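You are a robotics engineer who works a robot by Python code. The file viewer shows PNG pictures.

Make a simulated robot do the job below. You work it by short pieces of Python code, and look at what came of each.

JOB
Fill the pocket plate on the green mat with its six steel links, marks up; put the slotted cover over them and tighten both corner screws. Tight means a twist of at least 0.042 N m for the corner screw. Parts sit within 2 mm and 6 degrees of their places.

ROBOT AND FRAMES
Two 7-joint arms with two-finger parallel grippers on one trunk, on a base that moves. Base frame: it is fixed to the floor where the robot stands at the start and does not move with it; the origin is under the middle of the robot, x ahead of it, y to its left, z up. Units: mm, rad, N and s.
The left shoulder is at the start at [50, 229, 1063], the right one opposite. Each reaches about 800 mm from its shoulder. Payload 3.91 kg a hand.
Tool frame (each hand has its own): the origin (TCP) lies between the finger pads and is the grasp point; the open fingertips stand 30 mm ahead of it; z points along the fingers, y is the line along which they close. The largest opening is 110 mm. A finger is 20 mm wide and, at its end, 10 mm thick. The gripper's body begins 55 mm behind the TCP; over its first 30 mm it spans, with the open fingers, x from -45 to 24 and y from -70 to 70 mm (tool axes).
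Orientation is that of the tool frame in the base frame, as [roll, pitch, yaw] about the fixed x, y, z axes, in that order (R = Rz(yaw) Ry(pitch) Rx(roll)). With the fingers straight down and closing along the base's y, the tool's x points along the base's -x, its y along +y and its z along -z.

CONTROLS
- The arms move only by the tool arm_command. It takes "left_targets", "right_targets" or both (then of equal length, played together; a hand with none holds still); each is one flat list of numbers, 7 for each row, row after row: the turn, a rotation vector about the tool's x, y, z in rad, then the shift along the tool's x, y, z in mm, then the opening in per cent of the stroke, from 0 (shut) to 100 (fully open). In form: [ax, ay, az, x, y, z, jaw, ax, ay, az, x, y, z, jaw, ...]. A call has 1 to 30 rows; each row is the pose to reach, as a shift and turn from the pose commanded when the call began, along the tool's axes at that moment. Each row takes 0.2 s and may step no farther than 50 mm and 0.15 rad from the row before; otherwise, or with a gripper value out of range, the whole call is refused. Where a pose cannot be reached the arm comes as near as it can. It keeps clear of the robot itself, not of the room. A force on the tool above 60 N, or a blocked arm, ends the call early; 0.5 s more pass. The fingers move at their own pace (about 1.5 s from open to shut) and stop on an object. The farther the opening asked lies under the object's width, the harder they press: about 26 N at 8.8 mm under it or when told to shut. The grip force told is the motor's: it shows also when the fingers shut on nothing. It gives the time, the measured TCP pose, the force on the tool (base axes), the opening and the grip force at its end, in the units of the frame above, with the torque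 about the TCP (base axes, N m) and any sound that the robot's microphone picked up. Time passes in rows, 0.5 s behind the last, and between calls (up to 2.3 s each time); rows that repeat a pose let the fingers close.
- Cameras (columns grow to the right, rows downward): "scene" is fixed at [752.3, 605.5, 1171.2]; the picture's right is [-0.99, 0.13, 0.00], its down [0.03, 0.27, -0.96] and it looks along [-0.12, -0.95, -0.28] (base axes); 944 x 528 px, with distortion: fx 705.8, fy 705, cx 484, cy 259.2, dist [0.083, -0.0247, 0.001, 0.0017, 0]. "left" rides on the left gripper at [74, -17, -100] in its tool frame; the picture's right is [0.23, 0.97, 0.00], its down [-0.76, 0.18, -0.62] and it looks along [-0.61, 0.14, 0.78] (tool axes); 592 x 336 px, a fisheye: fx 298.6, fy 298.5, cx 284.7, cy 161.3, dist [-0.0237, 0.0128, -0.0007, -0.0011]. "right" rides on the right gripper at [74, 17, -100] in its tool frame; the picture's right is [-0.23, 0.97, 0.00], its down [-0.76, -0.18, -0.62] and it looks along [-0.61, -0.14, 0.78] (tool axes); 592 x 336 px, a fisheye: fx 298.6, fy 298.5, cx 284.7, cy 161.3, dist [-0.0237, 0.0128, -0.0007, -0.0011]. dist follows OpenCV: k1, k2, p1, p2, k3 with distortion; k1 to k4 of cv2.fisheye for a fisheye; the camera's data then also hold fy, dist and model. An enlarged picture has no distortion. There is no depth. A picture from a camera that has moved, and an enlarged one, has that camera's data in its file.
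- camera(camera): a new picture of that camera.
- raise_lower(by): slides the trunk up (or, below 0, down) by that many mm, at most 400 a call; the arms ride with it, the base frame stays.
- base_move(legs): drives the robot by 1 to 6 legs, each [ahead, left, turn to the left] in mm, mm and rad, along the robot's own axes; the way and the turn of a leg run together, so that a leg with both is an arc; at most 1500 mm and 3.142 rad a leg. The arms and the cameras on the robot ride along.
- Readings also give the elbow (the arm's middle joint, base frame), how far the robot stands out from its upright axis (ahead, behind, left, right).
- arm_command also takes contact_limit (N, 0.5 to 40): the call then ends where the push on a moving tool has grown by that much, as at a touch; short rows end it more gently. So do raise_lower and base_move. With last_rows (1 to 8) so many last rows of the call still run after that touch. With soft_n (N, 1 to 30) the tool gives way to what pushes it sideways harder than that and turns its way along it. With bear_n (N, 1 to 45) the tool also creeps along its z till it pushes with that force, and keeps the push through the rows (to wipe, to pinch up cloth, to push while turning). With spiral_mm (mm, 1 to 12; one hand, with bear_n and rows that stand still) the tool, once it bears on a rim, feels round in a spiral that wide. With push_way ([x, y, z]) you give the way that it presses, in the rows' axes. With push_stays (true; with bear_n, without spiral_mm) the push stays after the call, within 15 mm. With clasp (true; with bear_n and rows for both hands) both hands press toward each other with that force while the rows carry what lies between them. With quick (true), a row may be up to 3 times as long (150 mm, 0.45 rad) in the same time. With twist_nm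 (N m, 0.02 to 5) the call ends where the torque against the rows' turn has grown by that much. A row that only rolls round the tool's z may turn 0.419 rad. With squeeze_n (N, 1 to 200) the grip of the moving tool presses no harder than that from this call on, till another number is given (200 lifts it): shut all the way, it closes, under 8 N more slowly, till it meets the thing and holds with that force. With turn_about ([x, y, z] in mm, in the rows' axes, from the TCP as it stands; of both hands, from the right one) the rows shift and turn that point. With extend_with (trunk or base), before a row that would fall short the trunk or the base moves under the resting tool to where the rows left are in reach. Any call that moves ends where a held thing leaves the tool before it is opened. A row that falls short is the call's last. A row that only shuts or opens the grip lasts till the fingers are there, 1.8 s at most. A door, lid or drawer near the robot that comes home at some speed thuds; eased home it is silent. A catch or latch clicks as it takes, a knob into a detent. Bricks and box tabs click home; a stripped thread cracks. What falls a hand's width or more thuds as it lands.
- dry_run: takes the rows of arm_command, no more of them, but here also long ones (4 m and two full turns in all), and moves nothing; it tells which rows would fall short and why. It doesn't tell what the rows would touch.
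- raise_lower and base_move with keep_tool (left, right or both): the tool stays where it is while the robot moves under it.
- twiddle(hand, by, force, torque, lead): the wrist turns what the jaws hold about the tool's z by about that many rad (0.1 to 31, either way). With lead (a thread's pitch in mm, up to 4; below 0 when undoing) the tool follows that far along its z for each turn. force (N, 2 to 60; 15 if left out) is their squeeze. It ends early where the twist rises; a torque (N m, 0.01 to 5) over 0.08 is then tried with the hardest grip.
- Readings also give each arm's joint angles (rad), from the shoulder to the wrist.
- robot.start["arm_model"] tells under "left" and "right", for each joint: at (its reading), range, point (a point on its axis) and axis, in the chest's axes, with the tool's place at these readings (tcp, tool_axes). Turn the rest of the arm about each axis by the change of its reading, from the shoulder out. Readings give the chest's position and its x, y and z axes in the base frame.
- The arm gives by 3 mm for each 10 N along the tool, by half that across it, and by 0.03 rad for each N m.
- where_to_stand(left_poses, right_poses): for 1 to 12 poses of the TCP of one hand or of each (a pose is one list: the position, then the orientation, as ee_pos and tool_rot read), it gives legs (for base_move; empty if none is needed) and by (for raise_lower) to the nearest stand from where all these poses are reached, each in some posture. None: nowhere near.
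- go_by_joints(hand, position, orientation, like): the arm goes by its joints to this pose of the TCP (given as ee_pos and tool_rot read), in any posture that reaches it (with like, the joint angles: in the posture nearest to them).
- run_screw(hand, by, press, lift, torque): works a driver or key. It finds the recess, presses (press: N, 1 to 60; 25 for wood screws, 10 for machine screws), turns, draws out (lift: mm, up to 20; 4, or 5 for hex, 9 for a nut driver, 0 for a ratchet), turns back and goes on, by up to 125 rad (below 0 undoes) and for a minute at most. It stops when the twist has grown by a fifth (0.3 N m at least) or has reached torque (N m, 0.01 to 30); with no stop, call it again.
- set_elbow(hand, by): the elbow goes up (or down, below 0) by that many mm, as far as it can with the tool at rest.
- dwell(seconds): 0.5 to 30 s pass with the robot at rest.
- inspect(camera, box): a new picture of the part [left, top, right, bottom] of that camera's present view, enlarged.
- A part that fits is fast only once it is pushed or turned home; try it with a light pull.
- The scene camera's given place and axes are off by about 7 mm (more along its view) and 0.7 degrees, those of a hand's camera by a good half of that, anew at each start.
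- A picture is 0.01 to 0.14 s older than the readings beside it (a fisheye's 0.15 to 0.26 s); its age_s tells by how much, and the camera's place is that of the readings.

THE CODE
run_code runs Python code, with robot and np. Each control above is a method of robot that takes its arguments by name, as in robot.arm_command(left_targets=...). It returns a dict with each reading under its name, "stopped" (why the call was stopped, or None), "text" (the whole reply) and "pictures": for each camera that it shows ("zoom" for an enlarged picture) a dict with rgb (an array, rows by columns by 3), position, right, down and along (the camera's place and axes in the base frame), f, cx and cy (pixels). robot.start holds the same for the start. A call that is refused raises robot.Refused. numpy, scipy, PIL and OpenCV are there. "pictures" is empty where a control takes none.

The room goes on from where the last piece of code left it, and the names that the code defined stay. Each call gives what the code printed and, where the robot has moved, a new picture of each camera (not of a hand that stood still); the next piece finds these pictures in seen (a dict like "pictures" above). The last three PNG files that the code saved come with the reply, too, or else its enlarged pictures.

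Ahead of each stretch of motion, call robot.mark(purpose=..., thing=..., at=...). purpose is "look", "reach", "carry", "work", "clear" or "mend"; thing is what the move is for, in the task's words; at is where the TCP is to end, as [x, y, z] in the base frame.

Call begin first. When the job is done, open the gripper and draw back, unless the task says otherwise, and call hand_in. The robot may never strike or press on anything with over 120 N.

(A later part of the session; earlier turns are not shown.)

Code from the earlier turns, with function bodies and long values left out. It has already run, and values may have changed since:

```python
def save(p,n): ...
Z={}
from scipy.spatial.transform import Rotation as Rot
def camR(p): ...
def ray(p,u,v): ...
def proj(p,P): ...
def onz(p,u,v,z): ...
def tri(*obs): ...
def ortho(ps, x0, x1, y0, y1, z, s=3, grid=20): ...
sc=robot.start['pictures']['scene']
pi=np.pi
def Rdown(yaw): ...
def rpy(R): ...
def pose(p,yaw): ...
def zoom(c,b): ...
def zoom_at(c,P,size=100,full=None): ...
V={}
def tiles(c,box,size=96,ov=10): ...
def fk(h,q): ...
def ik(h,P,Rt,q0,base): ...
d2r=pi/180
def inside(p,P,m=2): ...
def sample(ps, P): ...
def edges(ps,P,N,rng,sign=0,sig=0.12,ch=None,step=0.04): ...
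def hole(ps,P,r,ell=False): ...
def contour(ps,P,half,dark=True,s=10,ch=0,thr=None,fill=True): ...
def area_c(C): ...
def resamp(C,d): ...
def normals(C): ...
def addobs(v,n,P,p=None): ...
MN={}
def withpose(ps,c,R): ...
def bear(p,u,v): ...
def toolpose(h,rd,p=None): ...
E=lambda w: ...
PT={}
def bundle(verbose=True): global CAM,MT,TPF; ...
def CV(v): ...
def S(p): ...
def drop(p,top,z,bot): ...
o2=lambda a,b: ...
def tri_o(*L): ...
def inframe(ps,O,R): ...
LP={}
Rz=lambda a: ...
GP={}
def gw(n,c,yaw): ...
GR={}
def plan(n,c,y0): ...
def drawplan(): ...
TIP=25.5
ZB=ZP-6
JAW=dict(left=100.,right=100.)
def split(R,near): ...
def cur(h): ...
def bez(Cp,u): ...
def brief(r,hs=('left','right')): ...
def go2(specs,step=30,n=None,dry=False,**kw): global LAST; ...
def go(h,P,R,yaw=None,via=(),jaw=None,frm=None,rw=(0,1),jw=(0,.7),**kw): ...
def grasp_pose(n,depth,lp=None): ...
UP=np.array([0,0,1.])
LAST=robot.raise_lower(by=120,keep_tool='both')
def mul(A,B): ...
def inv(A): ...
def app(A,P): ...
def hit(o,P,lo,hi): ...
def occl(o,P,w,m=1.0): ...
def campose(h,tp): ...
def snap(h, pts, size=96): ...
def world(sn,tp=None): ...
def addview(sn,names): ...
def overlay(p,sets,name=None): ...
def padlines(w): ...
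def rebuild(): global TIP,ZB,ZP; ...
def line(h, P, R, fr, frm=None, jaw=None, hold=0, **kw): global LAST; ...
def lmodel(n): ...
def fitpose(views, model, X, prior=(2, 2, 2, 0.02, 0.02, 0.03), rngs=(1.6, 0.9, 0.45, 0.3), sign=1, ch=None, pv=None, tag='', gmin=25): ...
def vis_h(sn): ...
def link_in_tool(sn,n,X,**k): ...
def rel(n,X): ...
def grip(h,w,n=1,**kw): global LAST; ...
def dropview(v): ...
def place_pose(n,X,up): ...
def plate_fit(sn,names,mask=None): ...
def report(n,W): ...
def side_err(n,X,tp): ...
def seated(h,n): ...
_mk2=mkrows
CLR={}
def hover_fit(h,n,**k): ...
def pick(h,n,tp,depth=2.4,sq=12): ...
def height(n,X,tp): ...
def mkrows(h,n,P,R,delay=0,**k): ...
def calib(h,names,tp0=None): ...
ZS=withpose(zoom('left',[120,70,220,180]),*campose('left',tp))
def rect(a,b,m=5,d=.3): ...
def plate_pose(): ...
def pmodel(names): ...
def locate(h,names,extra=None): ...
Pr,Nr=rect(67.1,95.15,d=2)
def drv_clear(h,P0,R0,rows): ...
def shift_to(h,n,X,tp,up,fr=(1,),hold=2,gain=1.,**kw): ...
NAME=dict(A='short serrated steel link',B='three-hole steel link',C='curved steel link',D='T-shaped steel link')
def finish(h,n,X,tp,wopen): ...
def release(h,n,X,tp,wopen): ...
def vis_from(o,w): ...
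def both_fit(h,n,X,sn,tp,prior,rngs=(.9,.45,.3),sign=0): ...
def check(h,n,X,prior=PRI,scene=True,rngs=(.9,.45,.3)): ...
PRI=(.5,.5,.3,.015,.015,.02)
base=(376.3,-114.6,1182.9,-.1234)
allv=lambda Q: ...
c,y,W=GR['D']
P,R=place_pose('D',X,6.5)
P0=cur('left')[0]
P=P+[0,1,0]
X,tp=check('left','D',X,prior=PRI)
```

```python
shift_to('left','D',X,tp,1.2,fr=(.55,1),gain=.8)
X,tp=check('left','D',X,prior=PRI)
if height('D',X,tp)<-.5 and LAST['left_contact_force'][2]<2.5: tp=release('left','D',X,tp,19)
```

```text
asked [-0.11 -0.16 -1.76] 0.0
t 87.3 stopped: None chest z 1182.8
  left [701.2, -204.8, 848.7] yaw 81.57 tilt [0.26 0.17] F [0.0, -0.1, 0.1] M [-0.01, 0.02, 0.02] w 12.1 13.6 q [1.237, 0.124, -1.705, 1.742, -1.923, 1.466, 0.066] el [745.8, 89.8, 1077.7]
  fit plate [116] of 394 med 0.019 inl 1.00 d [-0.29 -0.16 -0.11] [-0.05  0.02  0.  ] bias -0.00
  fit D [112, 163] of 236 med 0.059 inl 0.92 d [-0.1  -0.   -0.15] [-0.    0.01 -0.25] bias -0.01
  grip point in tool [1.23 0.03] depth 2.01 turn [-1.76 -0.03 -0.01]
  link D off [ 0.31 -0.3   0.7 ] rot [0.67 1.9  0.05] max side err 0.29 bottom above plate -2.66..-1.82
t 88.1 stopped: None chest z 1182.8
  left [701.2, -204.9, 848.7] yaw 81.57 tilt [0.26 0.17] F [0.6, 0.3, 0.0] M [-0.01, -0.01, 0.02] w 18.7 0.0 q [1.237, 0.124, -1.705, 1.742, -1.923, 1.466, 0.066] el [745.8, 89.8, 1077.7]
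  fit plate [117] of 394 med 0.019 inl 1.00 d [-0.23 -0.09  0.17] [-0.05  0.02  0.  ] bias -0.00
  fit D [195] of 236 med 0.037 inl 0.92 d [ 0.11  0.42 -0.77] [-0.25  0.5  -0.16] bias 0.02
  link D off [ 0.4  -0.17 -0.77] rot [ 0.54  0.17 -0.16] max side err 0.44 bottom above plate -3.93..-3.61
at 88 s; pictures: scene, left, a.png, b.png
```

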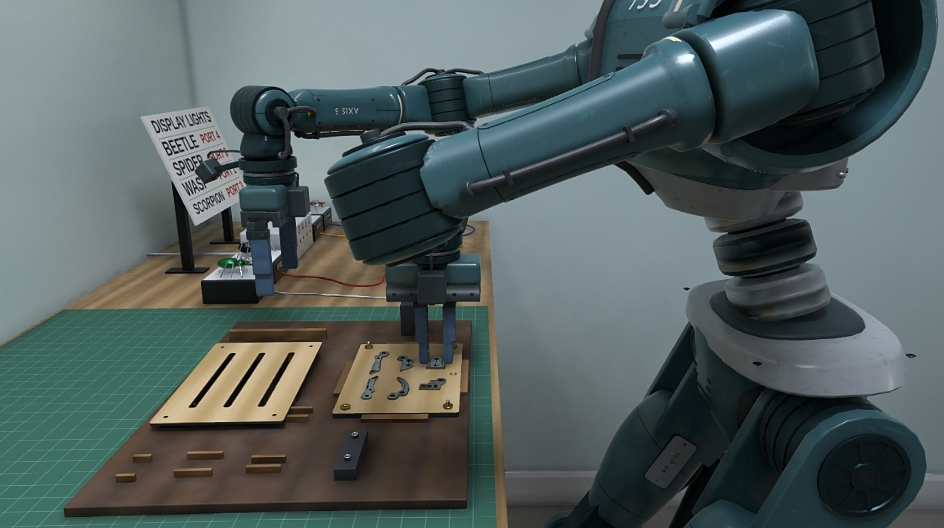

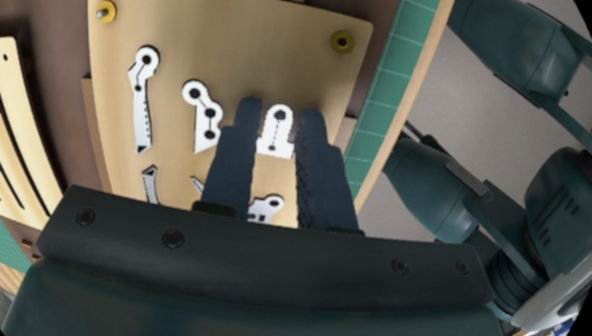

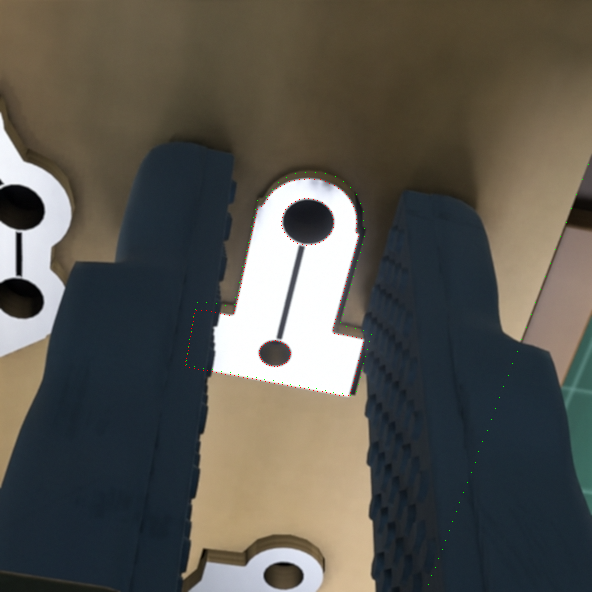

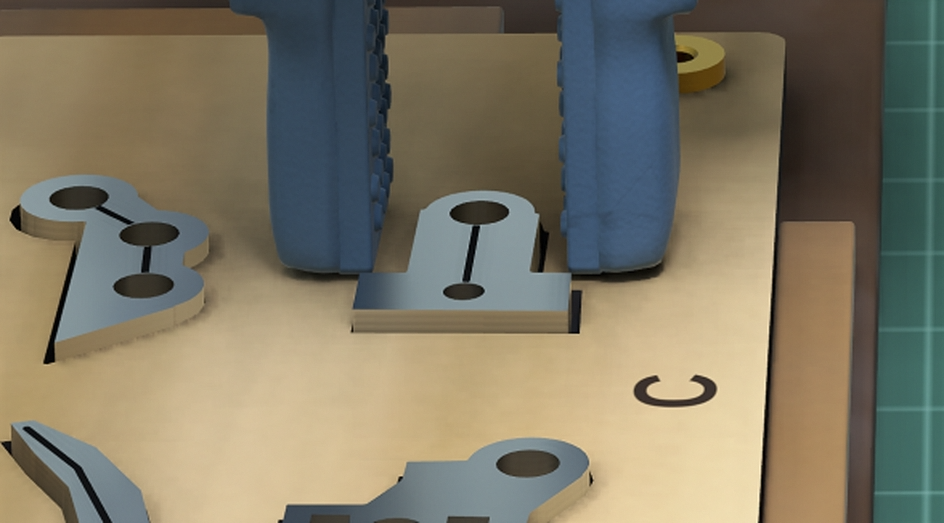

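```python
ex=(PT['c4']+PT['c3']-PT['c1']-PT['c2']);ey=(PT['c1']+PT['c4']-PT['c2']-PT['c3']);print(np.linalg.norm(ex)/2,np.linalg.norm(ey)/2)
ex/=np.linalg.norm(ex);ey-=ex*(ex@ey);ey/=np.linalg.norm(ey);CP=(np.mean([PT['c%d'%i] for i in (1,2,3,4)],0),np.c_[ex,ey,np.cross(ex,ey)]);print(CP)
PL=plate_pose();CG=(PL[0]+UP*5,PL[1])
sl=[contour(inframe(CV(v),*CP),np.array([x,0,0.]),75,s=8) for v,x in (('r1',-36),('r1',0),('r1',36))]
for C in sl:print(C.min(0),C.max(0),[np.median(C[(abs(C[:,1])<55)&(sg*(C[:,0]-C[:,0].mean())>0),0]).round(2) for sg in (-1,1)])
for v in ('s','r1','r2','l2','r6'):
    t,g,ok=edges(CV(v),app(CP,Pr),Nr@CP[1].T,1.5,1);ok&=g>60
    print(v,[round(float(np.median(t[ok&(Nr@n_>.5)])),2) if (ok&(Nr@n_>.5)).sum()>5 else None for n_ in ([-1,0,0],[1,0,0],[0,-1,0],[0,1,0])])
b=S(Z['b']);a=S(Z['a']);e=S(Z['e'])
print('ZB',ZB,'batten',drop(b,(352,129),ZB,(350,109)),drop(b,(685,127),ZB,(686,106)))
r1=withpose(V['r1'],*CAM['r1']);l1=withpose(V['l1'],*CAM['l1']);r1b=withpose(V['r1b'],*CAM['r1'])
p1=tri((b,782,15),(r1,443,195),(l1,177,131));print('pin',p1,app(inv(PL),p1[0]))
print('driver',tri((e,456,60),(r1b,79,414)),tri((e,465,331),(r1b,142,166)))
DEP=3.8
def clasp_poses(C,gl=0,gr=0,up=0):
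    RL=Rdown(270*d2r);L=(np.array([0,95.1+10+gl,TIP-DEP+up]),RL)
    RR=E([3.5*d2r,0,0])@Rdown(-pi);c=np.array([0,-95.1-gr,-DEP+up]);Rr=(c-RR@[0,55,TIP],RR)
    return mul(C,L),mul(C,Rr)
L,Rr=clasp_poses(CP,3.5,3.5,11);print(L[0],Rr[0]);P0=cur('left')[0]
sp=dict(left=dict(P=L[0],R=L[1],yaw=263*d2r,via=[P0+UP*70,[790,-20,900],L[0]+UP*50],jaw=32,jw=(.2,1),rw=(.04,.97)),right=dict(P=Rr[0],R=Rr[1],yaw=-187*d2r,via=[Rr[0]+UP*50],delay=14))
go2(sp,dry=True);print(CLR)
L2,R2=clasp_poses(CG,0,4);print(L2[0],R2[0],drv_clear('right',*R2,np.zeros((1,7))))
```

```text
110.01542258792922 166.1526760789157
(array([ 921.49, -174.24,  828.72]), array([[ 0.99,  0.13,  0.01],
       [-0.13,  0.99,  0.04],
       [-0.  , -0.04,  1.  ]]))
[-40.14 -66.01   0.  ] [-32.05  65.85   0.  ] [np.float64(-40.02), np.float64(-32.19)]
[ -4.16 -65.97   0.  ] [ 3.97 65.89  0.  ] [np.float64(-4.02), np.float64(3.8)]
[ 31.78 -66.03   0.  ] [40.   65.89  0.  ] [np.float64(31.98), np.float64(39.8)]
s [-0.02, 0.06, 0.06, -0.02]
r1 [None, -0.06, 0.06, 0.06]
r2 [0.02, 0.06, 0.02, 0.02]
l2 [-0.06, -0.02, -0.02, -0.1]
r6 [0.02, -0.06, -0.3, 0.06]
ZB 814.8091500195397 batten (array([788.81, -72.61, 814.81]), np.float64(819.4691500193991)) (array([719.38, -63.67, 814.81]), np.float64(819.7091500193989))
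pin (array([696.46, -83.54, 828.8 ]), [np.float64(0.6), np.float64(0.31), np.float64(0.3)]) [-55.6   82.52   7.99]
driver (array([ 723.26, -326.68,  948.75]), [np.float64(0.19), np.float64(0.19)]) (array([ 723.17, -326.68,  859.73]), [np.float64(0.05), np.float64(0.05)])
[935.56 -65.11 858.27] [ 915.93 -217.51  868.5 ]
Traceback (most recent call last):
  File "code63", line 21, in <module>
    go2(sp,dry=True);print(CLR)
    ~~~^^^^^^^^^^^^^
  File "code20", line 30, in go2
    o={h:mkrows(h,m,**s) for h,s in specs.items()}
         ~~~~~~^^^^^^^^^
  File "code39", line 3, in mkrows
    j0=JAW[h];rows,*o=_mk3(h,max(n-delay,3),P,R,**k)
                      ~~~~^^^^^^^^^^^^^^^^^^^^^^^^^^
  File "code34", line 15, in mkrows
    if dp<=50 and dr<=.15:assert CLR[h]>8,('driver',CLR)
                                 ^^^^^^^^
AssertionError: ('driver', {'right': np.float64(120.55556718890097), 'left': np.float64(6.195912477333746)})
at 88 s; pictures: none, as the robot has not moved
```

```python
DEP=4.2;DRV=np.array([723.2,-326.7])
L,Rr=clasp_poses(CP,3.5,3.5,12)
sp=dict(left=dict(P=L[0],R=L[1],yaw=263*d2r,via=[P0+UP*80,[790,-10,900],L[0]+UP*50],jaw=32,jw=(.2,1),rw=(.1,.98)),right=dict(P=Rr[0],R=Rr[1],yaw=-187*d2r,via=[Rr[0]+UP*50],delay=17))
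go2(sp,dry=True);print(CLR)
L2,R2=clasp_poses(CG,0,4);print(L2[0],R2[0],drv_clear('right',*R2,np.zeros((1,7))))
print(ik('left',*L2,np.array(LAST['left_joint angles']),base),ik('right',*R2,np.array(LAST['right_joint angles']),base))
```

```text
Traceback (most recent call last):
  File "code64", line 4, in <module>
    go2(sp,dry=True);print(CLR)
    ~~~^^^^^^^^^^^^^
  File "code20", line 30, in go2
    o={h:mkrows(h,m,**s) for h,s in specs.items()}
         ~~~~~~^^^^^^^^^
  File "code39", line 3, in mkrows
    j0=JAW[h];rows,*o=_mk3(h,max(n-delay,3),P,R,**k)
                      ~~~~^^^^^^^^^^^^^^^^^^^^^^^^^^
  File "code34", line 15, in mkrows
    if dp<=50 and dr<=.15:assert CLR[h]>8,('driver',CLR)
                                 ^^^^^^^^
AssertionError: ('driver', {'right': np.float64(121.52210193979468), 'left': np.float64(6.074578013886253)})
at 88 s; pictures: none, as the robot has not moved
```

```python
def _mk3(h,n,P,R,frm=None,**k):
    frm=frm or cur(h);rows,dp,dr,y1,j1=_mk2(h,max(n-1,2),P,R,frm=frm,**k);rows=np.r_[rows,rows[-1:]]
    CLR[h]=drv_clear(h,*frm,rows)
    if dp<=50 and dr<=.15:assert CLR[h]>min(8,drv_clear(h,*frm,np.zeros((1,7)))-.3),('driver',CLR)
    return rows,dp,dr,y1,j1
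print(drv_clear('left',*cur('left'),np.zeros((1,7))))
go2(sp,dry=True);print(CLR)
L2,R2=clasp_poses(CG,0,4);print(L2[0],R2[0],drv_clear('right',*R2,np.zeros((1,7))))
print(ik('left',*L2,np.array(LAST['left_joint angles']),base),ik('right',*R2,np.array(LAST['right_joint angles']),base))
```

```text
6.001268595924994
30 [(np.float64(13.331517123558266), np.float64(0.14373406245359213)), (np.float64(16.19404066299012), np.float64(0.0022329677955387575))] every row is in reach
{'right': np.float64(121.43550234634571), 'left': np.float64(6.069186583018681)}
[754.49 -68.23 848.88] [ 735.24 -217.97  852.19] 18.327698910793842
(array([ 1.21,  0.58, -1.64,  1.95, -1.95,  1.44,  2.97]), np.float64(0.001903326930935065)) (array([ 1.12,  0.51, -1.53,  1.92, -1.99,  1.47,  1.41]), np.float64(0.0011772815835364742))
at 88 s; pictures: scene
```

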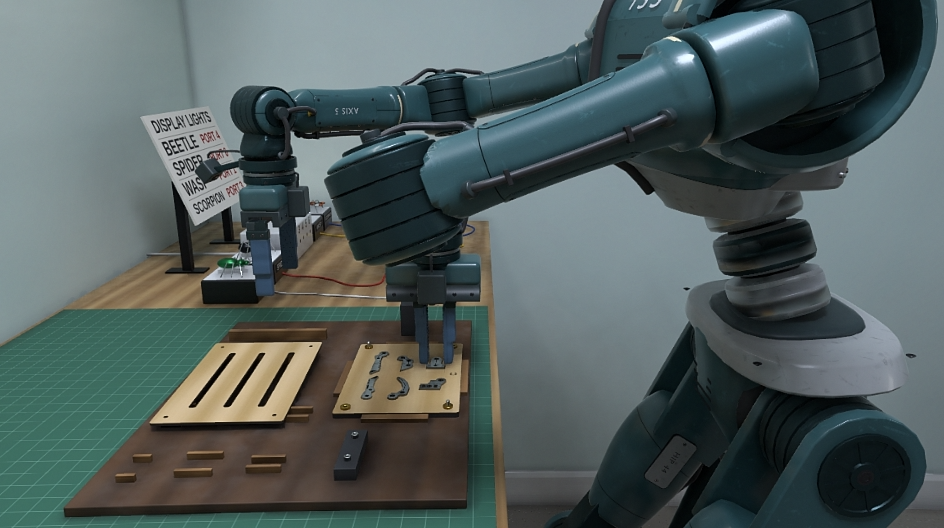

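```python
def clasp_poses(C,gl=0,gr=0,up=0):
    RL=E([-9*d2r,0,0])@Rdown(90*d2r);c=np.array([0,95.1+gl,-3.8+up]);L=(c-RL@[10,0,TIP],RL)
    RR=E([4*d2r,0,0])@Rdown(-pi);c=np.array([0,-95.1-gr,-4.1+up]);Rr=(c-RR@[0,55,TIP],RR)
    return mul(C,L),mul(C,Rr)
def boxes(h):
    sg=1 if h=='right' else -1
    return [([-24,-71,-76],[24,71,-45]),([-24,-66,-100],[24,66,-75]),([-46,-20,-115],[0,20,-53]),([-37,-37,-230],[37,37,-100]),([58,17*sg-18,-142],[98,17*sg+18,-97])]
def hand_gap(L,Rr):
    g=np.stack(np.meshgrid(*[np.linspace(0,1,12)]*3),-1).reshape(-1,3)
    q=app(mul(inv(Rr),L),np.concatenate([np.array(lo)+g*(np.array(hi)-lo) for lo,hi in boxes('left')]))
    return [round(np.linalg.norm(np.maximum(0,np.maximum(lo-q,q-hi)),axis=1).min(),1) for lo,hi in boxes('right')]
L,Rr=clasp_poses(CP,-4,-4,0);print(hand_gap(L,Rr),L[0],Rr[0])
sp=dict(left=dict(P=L[0],R=L[1],yaw=83*d2r,via=[P0+UP*80,[800,-60,895],L[0]+UP*50],jaw=32,jw=(.2,1),rw=(.1,.9)),right=dict(P=Rr[0],R=Rr[1],yaw=-187*d2r,via=[Rr[0]+UP*50],delay=8))
go2(sp,dry=True,n=20);print(CLR)
L2,R2=clasp_poses(CG,-4,-4,0)
go2(dict(left=dict(P=L2[0],R=L2[1],via=[P0+UP*80]),right=dict(P=R2[0],R=R2[1],via=[[900,-200,925],R2[0]+UP*50],delay=6)),dry=True,n=20);print(CLR,drv_clear('right',*clasp_poses(CG,0,3,0)[1],np.zeros((1,7))))
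```

```text
[np.float64(24.1), np.float64(3.2), np.float64(49.0), np.float64(32.0), np.float64(71.8)] [935.05 -69.01 845.53] [ 916.79 -210.83  857.35]
20 [(np.float64(21.440813076977317), np.float64(0.0172517641044514)), (np.float64(19.990030953436094), np.float64(0.0036943440006662804))] every row is in reach
{'right': np.float64(121.40582158749362), 'left': np.float64(6.130850234903715)}
20 [(np.float64(12.040102090265162), np.float64(0.01081997583347271)), (np.float64(27.310550370068874), np.float64(0.007767873149428521))] every row is in reach
{'right': np.float64(25.182537155690696), 'left': np.float64(6.212100323328489)} 18.199588803871947
at 88 s; pictures: scene
```

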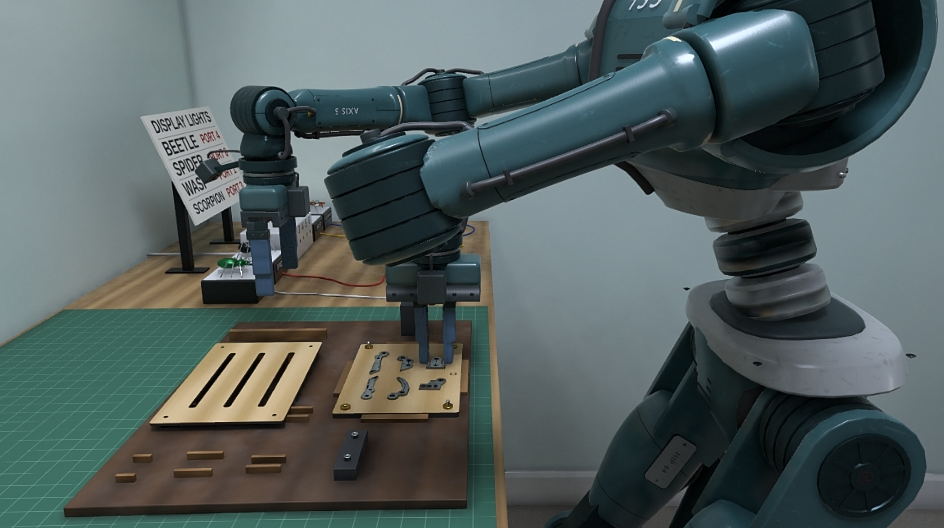

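```python
def clasp_poses(C,gl=0,gr=0,up=0):
    RL=E([-10.5*d2r,0,0])@Rdown(90*d2r);c=np.array([0,95.1+gl,-3.7+up]);L=(c-RL@[10,0,TIP],RL)
    RR=E([3.8*d2r,0,0])@Rdown(-pi);c=np.array([0,-95.1-gr,-4.1+up]);Rr=(c-RR@[0,55,TIP],RR)
    return mul(C,L),mul(C,Rr)
def hand_gap(L,Rr):
    g=np.stack(np.meshgrid(*[np.linspace(0,1,9)]*3),-1).reshape(-1,3)
    cam=app(MN['left'],np.array([-16,-14,-30])+g*[32,28,30])
    q=app(mul(inv(Rr),L),np.concatenate([np.array(lo)+g*(np.array(hi)-lo) for lo,hi in boxes('left')[:4]]+[cam]))
    return min(round(np.linalg.norm(np.maximum(0,np.maximum(lo-q,q-hi)),axis=1).min(),1) for lo,hi in boxes('right'))
print(hand_gap(*clasp_poses(CP)))
L,Rr=clasp_poses(CP,4,4,11)
sp=dict(left=dict(P=L[0],R=L[1],yaw=83*d2r,via=[P0+UP*80,[800,-50,890],L[0]+UP*45],jaw=32,jw=(.2,1),rw=(.1,.7)),right=dict(P=Rr[0],R=Rr[1],yaw=-187*d2r,via=[Rr[0]+[0,-15,25]],delay=6))
rw={h:mkrows(h,18,**s)[0] for h,s in sp.items()}
gaps=[hand_gap(*[mul(cur(h),(rw[h][i,3:6],E(rw[h][i,:3]))) for h in ('left','right')]) for i in range(18)];print(np.array(gaps))
assert min(gaps)>15
robot.mark(purpose='reach',thing='slotted cover',at=clasp_poses(CP)[0][0].tolist())
go2(sp,n=18)
```

```text
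18.3
[112.3 109.8 107.4 100.7  96.2  93.1  85.7  74.6  64.5  56.7  52.5  46.5  39.9  33.4  27.5  25.4  25.4  25.4]
t 91.8 stopped: None chest z 1182.8
  left [935.6, -60.4, 856.1] yaw 82.30 tilt [-12.76   1.82] F [-0.2, 0.0, -0.5] M [-0.01, 0.02, 0.01] w 31.9 0.2 q [1.248, 0.476, -1.489, 1.222, -1.642, 1.262, -0.869] el [740.4, 194.9, 1092.7]
  right [916.0, -219.3, 867.4] yaw -187.22 tilt [ 0.88 -0.17] F [-1.2, -0.4, 0.8] M [-0.01, 0.0, 0.0] w 110.1 0.1 q [1.244, 0.159, -1.419, 1.052, -1.89, 1.482, 0.883] el [685.0, -414.3, 1085.2]
at 92 s; pictures: scene, right, left
```

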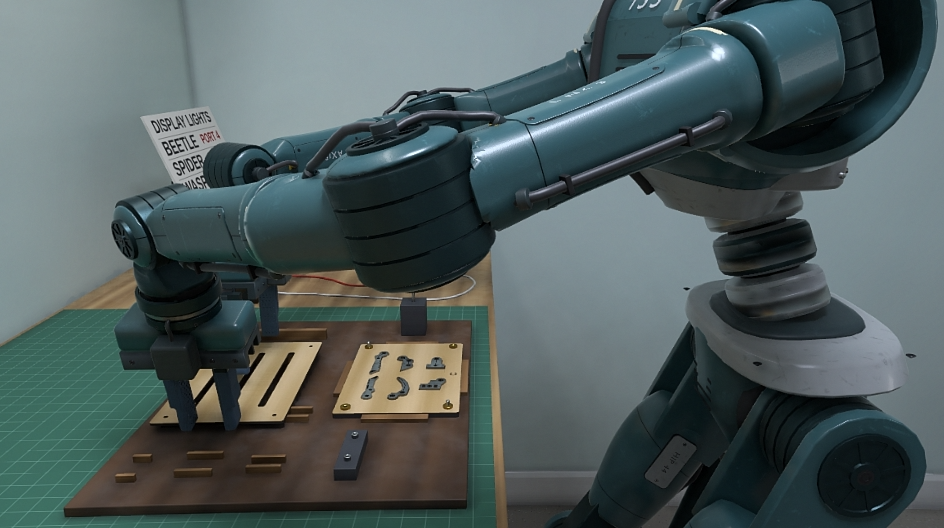

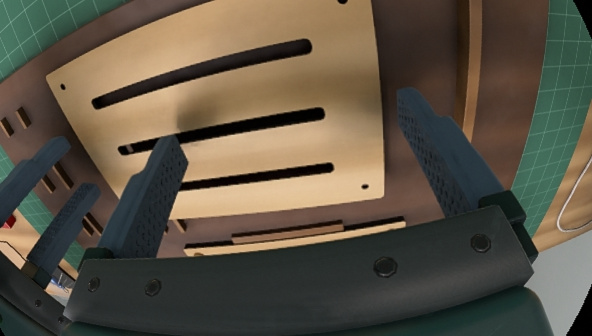

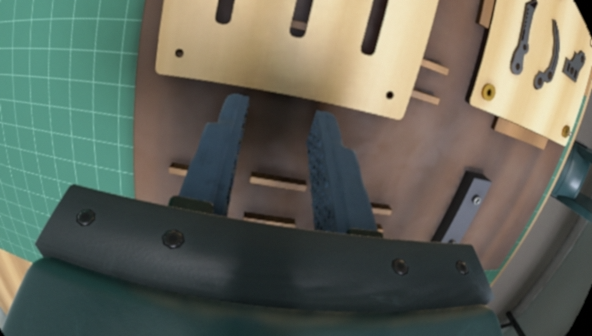

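```python
def cmodel():
    P,N=rect(67.08,95.13,d=2);P=[P];N=[N];t=np.arange(-58,58,3.)
    for x in (-36,0,36):
        for sg in (1,-1):
            P.append(np.c_[0*t+x+3.93*sg,t,0*t]);N.append(np.tile([sg,0,0.],(len(t),1)))
    a=np.linspace(0,2*pi,24,endpoint=False);u=np.c_[np.cos(a),np.sin(a),0*a]
    for x in (-55,55):
        for y in (-83.08,83.08):P.append([x,y,0]+2.25*u);N.append(u)
    return np.concatenate(P),np.concatenate(N)
CM=cmodel()
def cover_in(h,C,X0=None,extra=None,prior=(1.5,1.5,1.5,.002,.002,.003)):
    pts=app(C,CM[0][::4]);sn=snap(h,pts if extra is None else np.r_[pts,extra],size=130)
    return fitpose([(sn['ps'],vis_h(sn))],CM,X0 or mul(inv(sn['tp']),C),prior=prior,rngs=(2.2,1,.5,.35),tag='cover '+h,gmin=60),sn
def tips(tpl,tpr,C):
    print('  left tips',app(mul(inv(C),tpl),[[10,21,TIP],[10,-21,TIP]]).ravel(),' right pad',app(mul(inv(C),tpr),[[10,55,TIP],[-10,55,TIP]]).ravel(),'inner',app(mul(inv(C),tpr),[0,-55,TIP]))
XL,_=cover_in('left',CP);XR,_=cover_in('right',CP);tpl=mul(CP,inv(XL));tpr=mul(CP,inv(XR));tips(tpl,tpr,CP)
zs=S(zoom('scene',[325,335,475,420]))
for n in 'ABCDEF':
    W=fitpose([([zs],allv)],lmodel(n),GP[n],prior=(.4,.3,1,.02,.02,.02),rngs=(1.2,.8,.5),ch=[-.6,0,1.3],tag=n,gmin=20);report(n,W)
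save(zs,'a.png');save(zoom('scene',[140,385,260,450]),'b.png')
```

```text
fit cover left [198] of 638 med 0.004 inl 1.00 d [-0.09  0.83  0.93] [ 0.03 -0.04  0.16] bias 0.00
  fit cover right [523] of 638 med 0.020 inl 1.00 d [-1.03  0.2   0.22] [0.04 0.1  0.03] bias 0.03
  left tips [-21.41  98.1    6.66  20.59  97.76   6.58]  right pad [  10.92 -100.92    6.03   -9.08 -100.94    5.97] inner [ 0.79  8.87 12.67]
  fit A [286] of 286 med 0.064 inl 0.71 d [ 0.49 -0.   -0.21] [ 0.56  0.33 -0.21] bias 0.05
  link A off [-0.49 -0.08 -0.2 ] rot [-0.5  -0.42 -0.21] max side err 0.57 bottom above plate -3.42..-2.98
  fit B [278] of 290 med 0.056 inl 0.61 d [-0.73  0.13 -0.25] [-0.01  0.2  -0.05] bias 0.02
  link B off [-0.74 -0.07 -0.25] rot [-0.07  0.19 -0.05] max side err 0.78 bottom above plate -3.30..-3.21
  fit C [304] of 304 med 0.085 inl 0.56 d [-0.23 -0.07 -0.01] [ 0.29 -0.06 -0.39] bias 0.06
  link C off [-0.25 -0.   -0.02] rot [ 0.27 -0.13 -0.39] max side err 0.46 bottom above plate -3.17..-2.89
  fit D [235] of 236 med 0.083 inl 0.59 d [0.07 0.12 0.05] [-0.48  0.14 -0.54] bias 0.09
  link D off [ 0.11 -0.08  0.05] rot [ 0.21  0.45 -0.54] max side err 0.25 bottom above plate -3.03..-2.82
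  fit E [237] of 238 med 0.068 inl 0.65 d [-0.2   0.4  -0.17] [-1.34  0.33  0.25] bias 0.05
  link E off [-0.44 -0.07 -0.17] rot [-0.73 -1.17  0.25] max side err 0.42 bottom above plate -3.45..-2.83
  fit F [308] of 320 med 0.089 inl 0.57 d [ 0.03  0.15 -0.39] [-0.62  0.59  0.35] bias 0.06
  link F off [-0.17 -0.01 -0.4 ] rot [-0.37 -0.77  0.35] max side err 0.30 bottom above plate -3.58..-3.23
at 92 s; pictures: a.png, b.png
```

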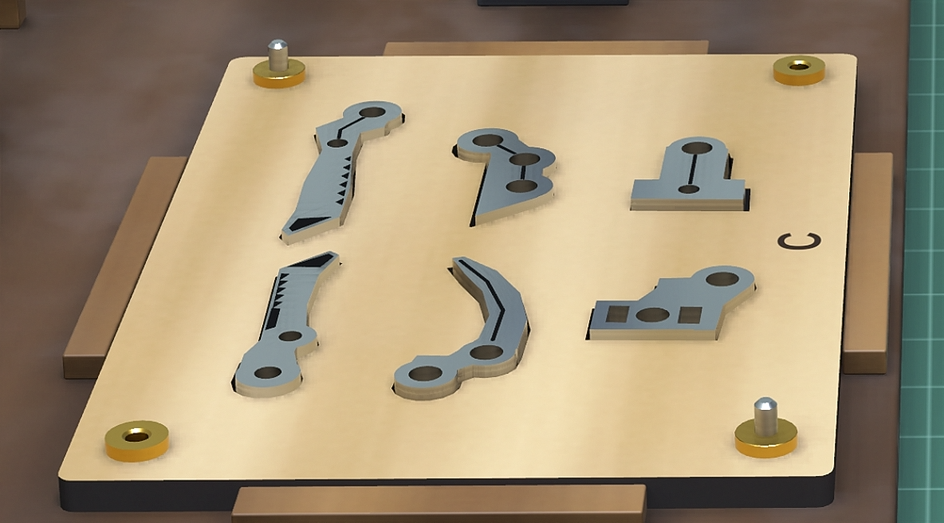

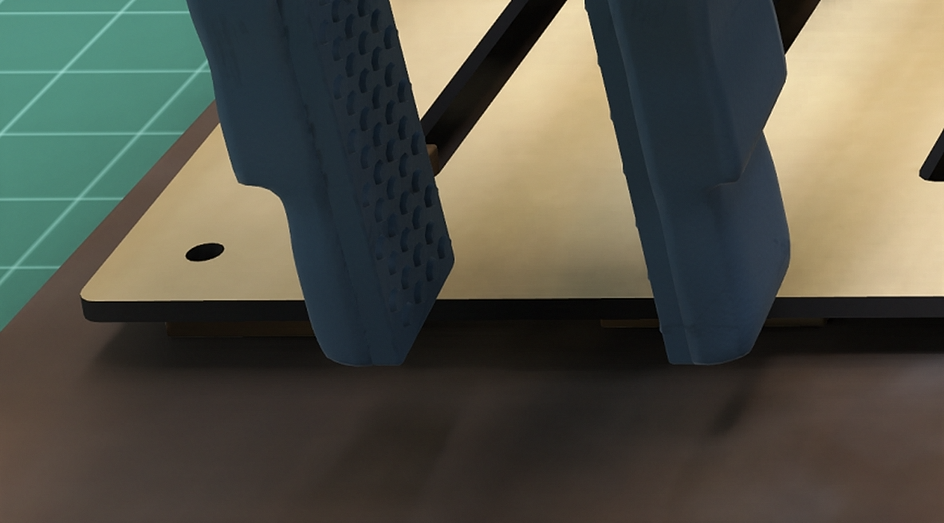

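```python
def two(seq,frm,hold=2,dry=False,**kw):
    # seq: list of (left pose, right pose) in the world; frm: present poses
    global LAST
    a={}
    for i,h in enumerate(('left','right')):
        rows=[]
        for s_ in list(seq)+[seq[-1]]*hold:
            p,R=mul(inv(frm[i]),s_[i]);rows.append(np.r_[Rot.from_matrix(R).as_rotvec(),p,JAW[h]])
        a[h+'_targets']=[float(x) for x in np.ravel(rows)]
    if dry: print(robot.dry_run(**a)['text']);return
    LAST=robot.arm_command(**a,**kw);brief(LAST);print([l for l in LAST['text'].split('\n') if 'mean' in l or 'sound' in l or 'heard' in l])
seq=[clasp_poses(CP,*g) for g in [(3.3,5,7),(3.3,4,3),(2.8,3,.5),(1.2,1.4,0),(-.3,-.2,0),(-1.3,-1.2,0),(-2,-2,0)]]
two(seq,(tpl,tpr),hold=2)
XL,snl=cover_in('left',CP);XR,snr=cover_in('right',CP);tips(inv(XL),inv(XR),(np.zeros(3),np.eye(3)))
print(mul(snl['tp'],XL)[0]-CP[0],mul(snr['tp'],XR)[0]-CP[0])
save(zoom('scene',[140,385,260,450]),'b.png');save(zoom('right',[355,60,455,160]),'a.png')
```

```text
t 93.8 stopped: None chest z 1182.8
  left [935.8, -63.2, 845.7] yaw 83.05 tilt [-13.07   1.68] F [-0.1, 3.1, -0.3] M [0.12, -0.03, -0.02] w 31.9 0.2 q [1.232, 0.461, -1.492, 1.199, -1.651, 1.241, -0.864] el [737.7, 194.1, 1090.1]
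  right [916.0, -212.9, 857.7] yaw -187.33 tilt [ 1.03 -0.36] F [0.0, -3.3, 0.8] M [-0.13, 0.0, 0.0] w 110.1 0.1 q [1.23, 0.14, -1.426, 1.028, -1.899, 1.461, 0.883] el [686.3, -408.1, 1082.6]
['left_mean force: [0.09, 3.29, -0.06]', 'right_mean force: [-0.3, -3.42, -0.05]']
  fit cover left [209] of 638 med 0.032 inl 1.00 d [-0.77  1.5   1.2 ] [0.24 0.06 0.37] bias 0.00
  fit cover right [477] of 638 med 0.017 inl 1.00 d [-1.46  1.59  1.98] [ 0.45 -0.01  0.28] bias 0.02
  left tips [-19.54  94.74  -5.24  22.46  94.77  -5.27]  right pad [ 10.1  -94.86  -4.41  -9.9  -94.75  -4.47] inner [ 0.69 15.02  1.79]
[-0.56  1.64  1.13] [-1.24  1.85  1.91]
at 94 s; pictures: scene, right, left, b.png, a.png
```

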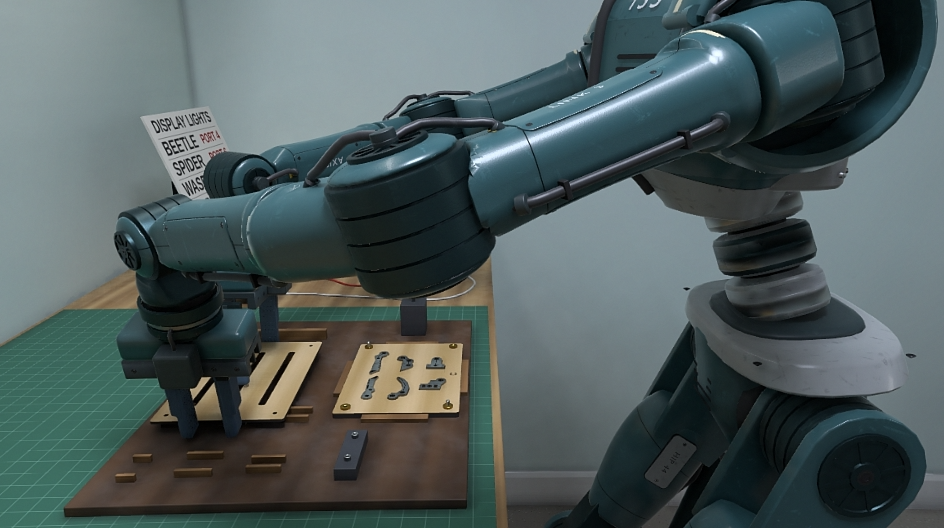

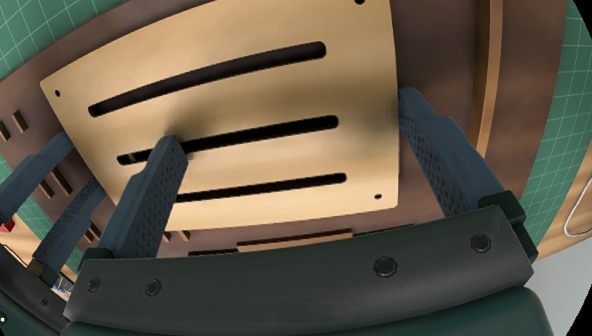

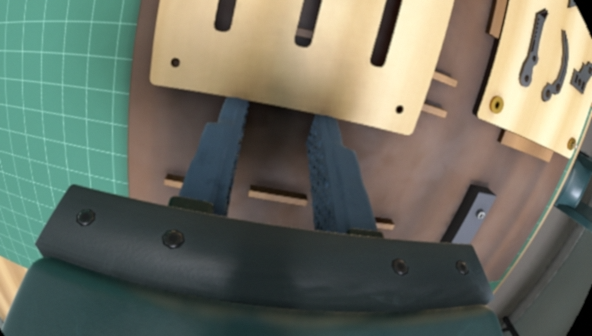

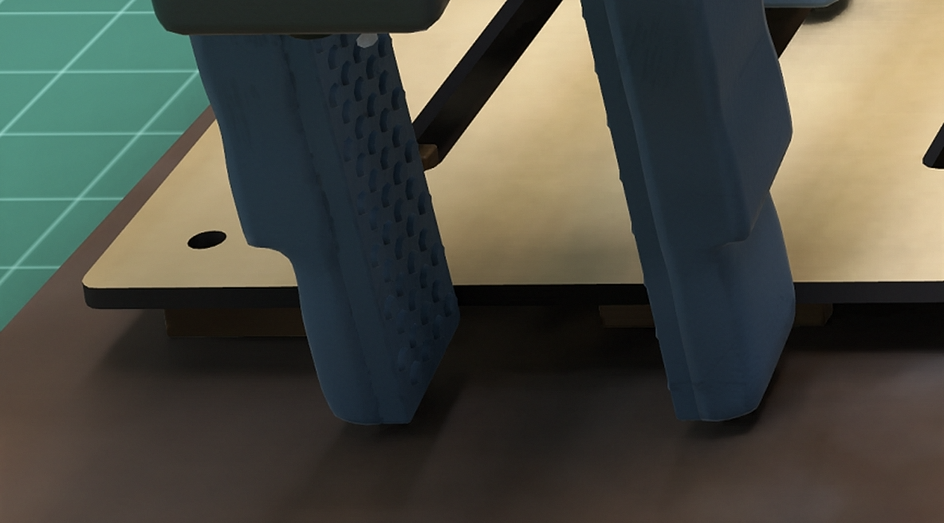

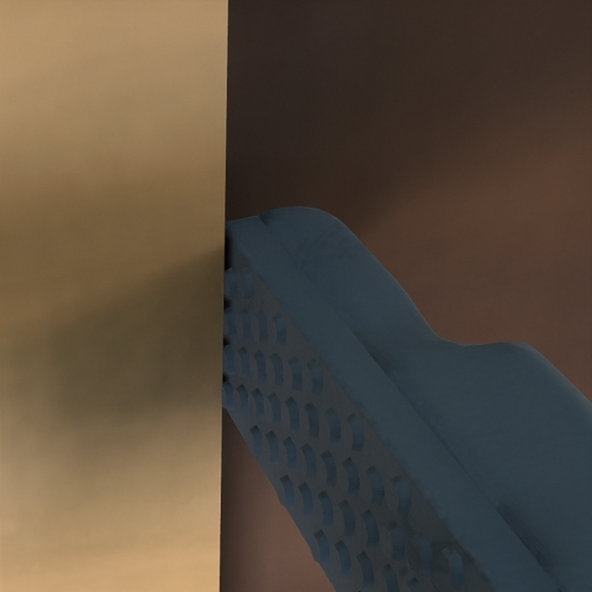

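```python
def avgpose(A,B): return (A[0]+B[0])/2,Rot.from_matrix([A[1],B[1]]).mean().as_matrix()
def hands(C,sq=0):
    I=np.eye(3);return mul(C,mul((np.array([0,-sq/2,0]),I),inv(XL))),mul(C,mul((np.array([0,sq/2,0]),I),inv(XR)))
C0=avgpose(mul(snl['tp'],XL),mul(snr['tp'],XR))
robot.mark(purpose='carry',thing='slotted cover',at=hands(CG)[0][0].tolist())
seq=[hands((C0[0]+UP*u,C0[1]),s_) for s_,u in [(1.6,0),(3,0),(3.5,1),(3.5,4),(3.5,9),(3.5,14),(3.5,17)]]
two(seq,hands(C0),hold=2)
def remeasure():
    global XL,XR,snl,snr
    XL,snl=cover_in('left',mul(cur('left'),XL),XL,prior=(1,1,1,.006,.006,.006));XR,snr=cover_in('right',mul(cur('right'),XR),XR,prior=(1,1,1,.006,.006,.006));tips(inv(XL),inv(XR),(np.zeros(3),np.eye(3)))
    C=avgpose(mul(snl['tp'],XL),mul(snr['tp'],XR));d=mul(inv(CG),C);print('cover vs goal',d[0],Rot.from_matrix(d[1]).as_rotvec()/d2r);return C
C0=remeasure()
```

```text
t 95.7 stopped: None chest z 1182.8
  left [936.1, -63.2, 861.7] yaw 83.27 tilt [-12.79   1.6 ] F [0.8, 5.8, -0.2] M [0.15, -0.05, -0.01] w 31.9 0.0 q [1.257, 0.471, -1.485, 1.227, -1.646, 1.271, -0.843] el [736.8, 196.3, 1093.8]
  right [916.6, -213.0, 874.3] yaw -187.28 tilt [ 0.81 -0.28] F [-0.7, -6.6, 0.3] M [-0.18, 0.02, 0.03] w 110.1 0.1 q [1.255, 0.147, -1.417, 1.051, -1.887, 1.494, 0.895] el [683.7, -410.5, 1088.1]
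['left_mean force: [0.34, 5.8, -0.4]', 'right_mean force: [-0.71, -6.07, 0.35]']
  fit cover left [210] of 638 med 0.009 inl 1.00 d [-0.24  0.13  0.54] [-0.22 -0.06 -0.12] bias 0.01
  fit cover right [457] of 638 med 0.019 inl 1.00 d [ 0.   -0.16  0.16] [ 0.21  0.07 -0.04] bias 0.03
  left tips [-19.49  94.6   -5.39  22.51  94.71  -5.46]  right pad [ 10.16 -94.71  -4.21  -9.84 -94.61  -4.31] inner [ 0.68 15.18  1.58]
cover vs goal [178.17  22.19  20.86] [-2.26  0.05  0.35]
at 96 s; pictures: scene, right, left, 641_zoom.png, 642_zoom.png, 643_zoom.png
```

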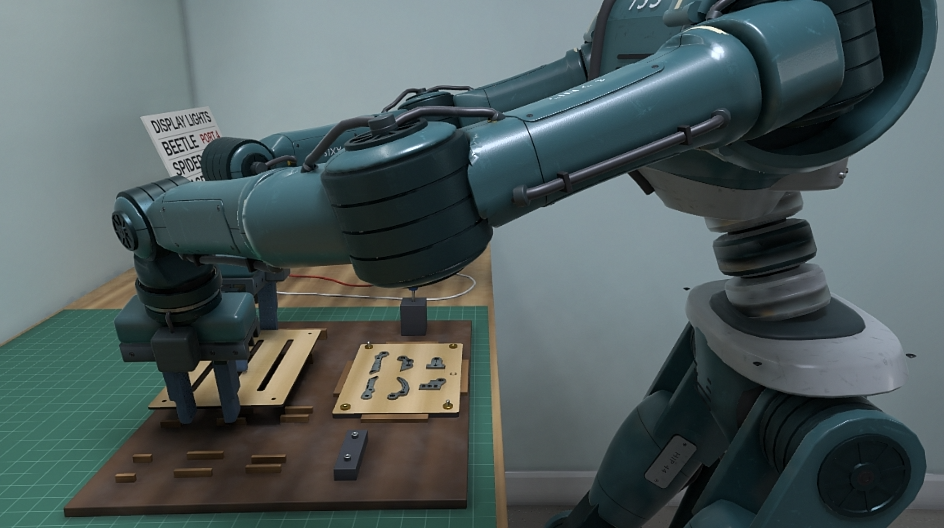

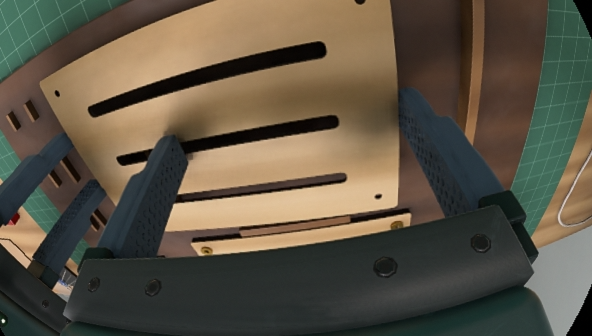

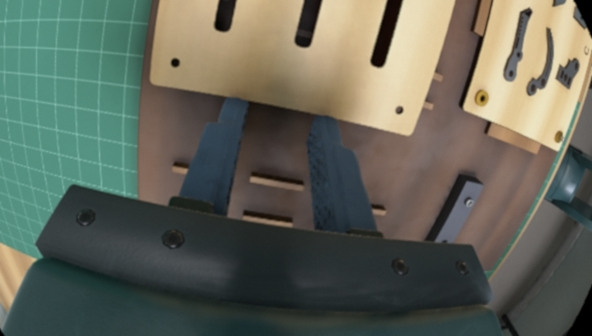

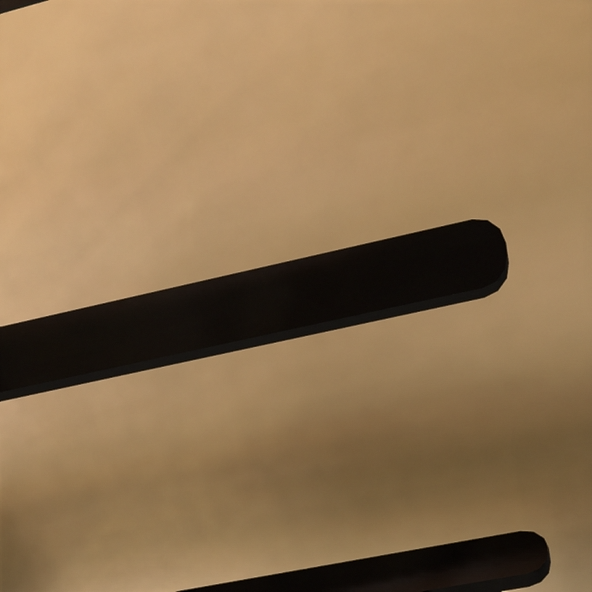

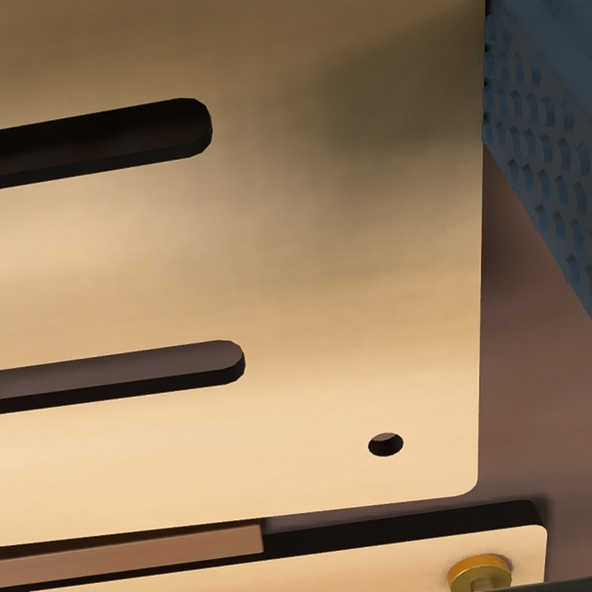

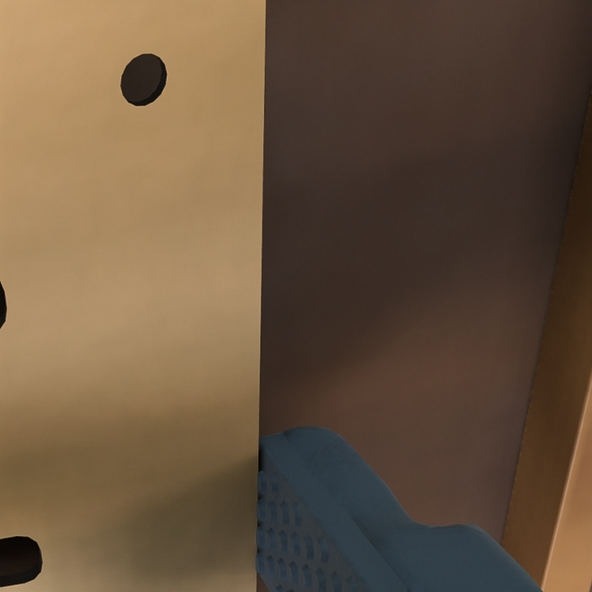

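```python
def cpath(C0,C1,n,via=(),sq=0):
    k=np.arange(n)+.5;m=min(3,n/2);w=np.minimum(1,np.minimum(k,n-k)/m);u=np.cumsum(w)/w.sum()
    Ps=bez([C0[0],*via,C1[0]],u);r=Rot.from_matrix(C1[1]@C0[1].T).as_rotvec()
    return [hands((Ps[i],E(r*min(1,u[i]*1.3))@C0[1]),sq*min(1,u[i]*4)) for i in range(n)]
C1=(CG[0]+UP*11,CG[1]);seq=cpath(C0,C1,14,via=[C0[0]+[-50,0,10],C1[0]+[15,0,14]],sq=1)
print(min(drv_clear('right',*s_[1],np.zeros((1,7))) for s_ in seq));two(seq,hands(C0),dry=True)
two(seq,hands(C0),hold=2)
C0=remeasure()
save(zoom('scene',[320,325,480,425]),'a.png')
```

```text
24.86365569998857
every row is in reach
t 99.0 stopped: None chest z 1182.7
  left [757.9, -63.3, 856.0] yaw 82.71 tilt [-10.18   1.27] F [0.5, 9.3, 0.2] M [0.22, -0.04, -0.11] w 31.9 0.1 q [1.194, 0.705, -1.609, 1.997, -1.904, 1.264, -0.262] el [706.7, 260.3, 1088.1]
  right [737.1, -213.0, 861.6] yaw -188.08 tilt [ 2.81 -0.46] F [-1.4, -10.1, 0.0] M [-0.26, 0.06, 0.03] w 110.1 0.3 q [1.098, 0.485, -1.475, 1.916, -1.998, 1.539, 1.426] el [631.6, -506.5, 1054.3]
['left_mean force: [1.24, 9.01, -0.54]', 'right_mean force: [-0.76, -9.22, -0.19]']
  fit cover left [205] of 638 med 0.006 inl 1.00 d [-0.09  0.1   0.61] [-0.34  0.1  -0.06] bias 0.01
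  fit cover right [394] of 638 med 0.019 inl 1.00 d [-0.47 -0.07 -0.32] [-0.22 -0.26  0.28] bias 0.03
  left tips [-19.5   94.51  -5.47  22.5   94.67  -5.46]  right pad [ 10.14 -94.68  -4.3   -9.86 -94.48  -4.3 ] inner [ 1.23 15.23  1.96]
cover vs goal [ 0.22  1.05 10.35] [-0.18  0.01 -0.16]
at 99 s; pictures: scene, right, left, a.png
```

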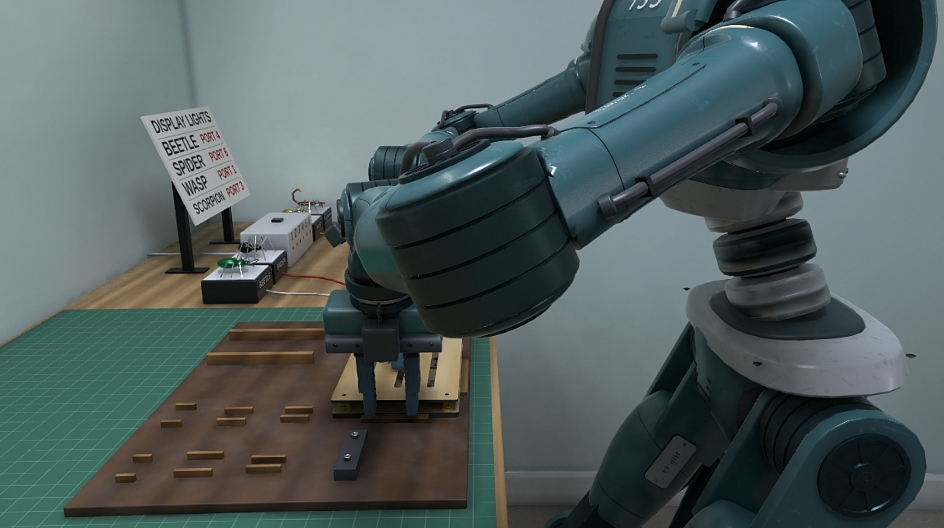

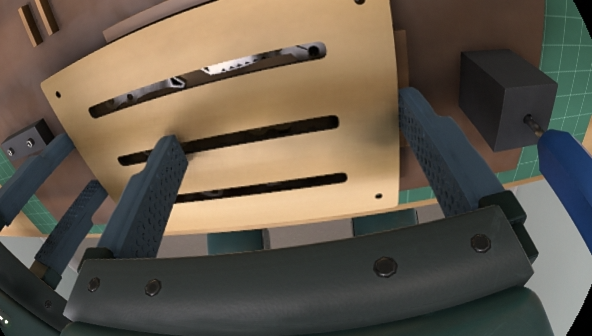

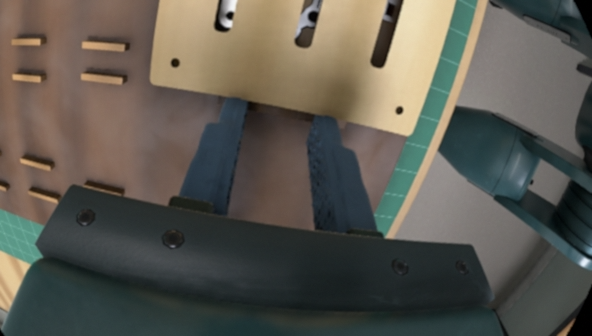

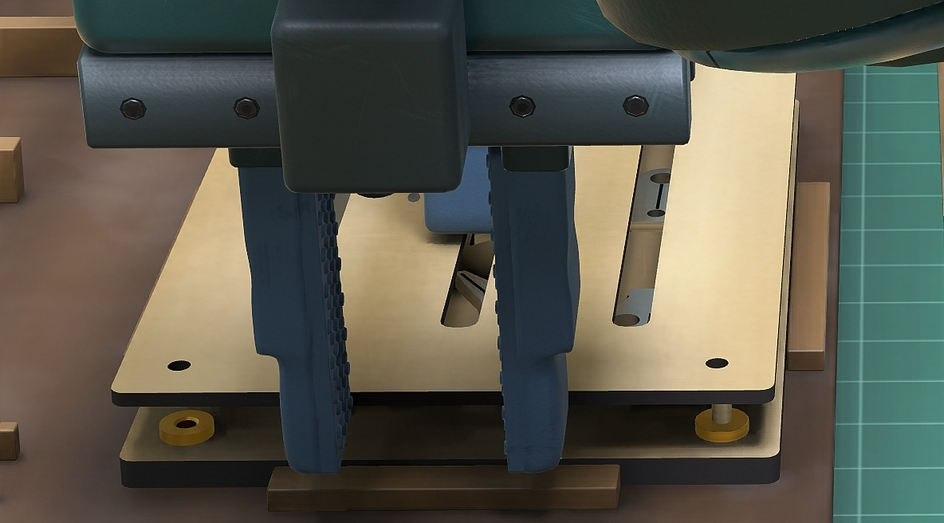

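```python
def circ(r_,n=48,sg=-1):
    a=np.linspace(0,2*pi,n,endpoint=False);u=np.c_[np.cos(a),np.sin(a),0*a];return r_*u,sg*u
def cover_scene(C):
    ps=S([zoom('scene',[325,345,475,428]),zoom('scene',[330,300,480,383])]);o=ps[0]['position'];tl,tr=hands(C)
    def vis(Q):
        return ~occl(app(inv(tl),o),app(inv(tl),Q),32,1.5)&~occl(app(inv(tr),o),app(inv(tr),Q),110,1.5)
    C=fitpose([(ps,vis)],CM,C,prior=(1,.7,.5,.003,.003,.004),rngs=(2.2,1,.5,.4),tag='cover scene',gmin=60,pv=np.zeros(3))
    d=mul(inv(CG),C);print('cover vs goal',d[0],Rot.from_matrix(d[1]).as_rotvec()/d2r,'at pins',(app(d,[[-55,83,0],[55,-83,0]])-[[-55,83,0],[55,-83,0]]).ravel())
    overlay(ps[0],[(app(C,CM[0]),(255,0,0))],'a.png');return C
C1=cover_scene(C0)
Ct=fitpose([(CV('s'),allv)],CM,CP,prior=(1,.7,.5,.003,.003,.004),rngs=(1,.5,.4),tag='start check',gmin=60,pv=np.zeros(3))
# screw heads
SCR=[tri((b,321,181),(l1,317,327),(ZS,261,175))[0],tri((b,284,291),(l1,392,344),(ZS,376,494))[0]];print(SCR)
tr=hands(C1)[1];tl=hands(C1)[0]
z=withpose(zoom('right',[0,115,60,175]),*campose('right',tr));z2=withpose(zoom('right',[490,85,560,155]),*campose('right',tr))
hp=tri((e,465,331),(r1b,142,166))[0]
save(np.hstack([overlay(z,[(s_+circ(3.3)[0],(255,0,0)) for s_ in SCR]),overlay(z2,[(hp+circ(2.6)[0],(255,0,0))])]),'b.png')
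```

```text
fit cover scene [241] of 638 med 0.032 inl 1.00 d [-0.03 -0.38  0.2 ] [ 0.04  0.02 -0.09] bias 0.04
cover vs goal [ 0.18  0.68 10.56] [-0.14  0.03 -0.25] at pins [ 0.54  0.91 10.39 -0.18  0.44 10.72]
  fit start check [638] of 638 med 0.021 inl 1.00 d [-0.03  0.09  0.07] [ 0.   -0.02  0.04] bias 0.02
[array([792.5 , -22.69, 830.66]), array([797.73,  16.97, 830.58])]
at 99 s; pictures: a.png, b.png
```

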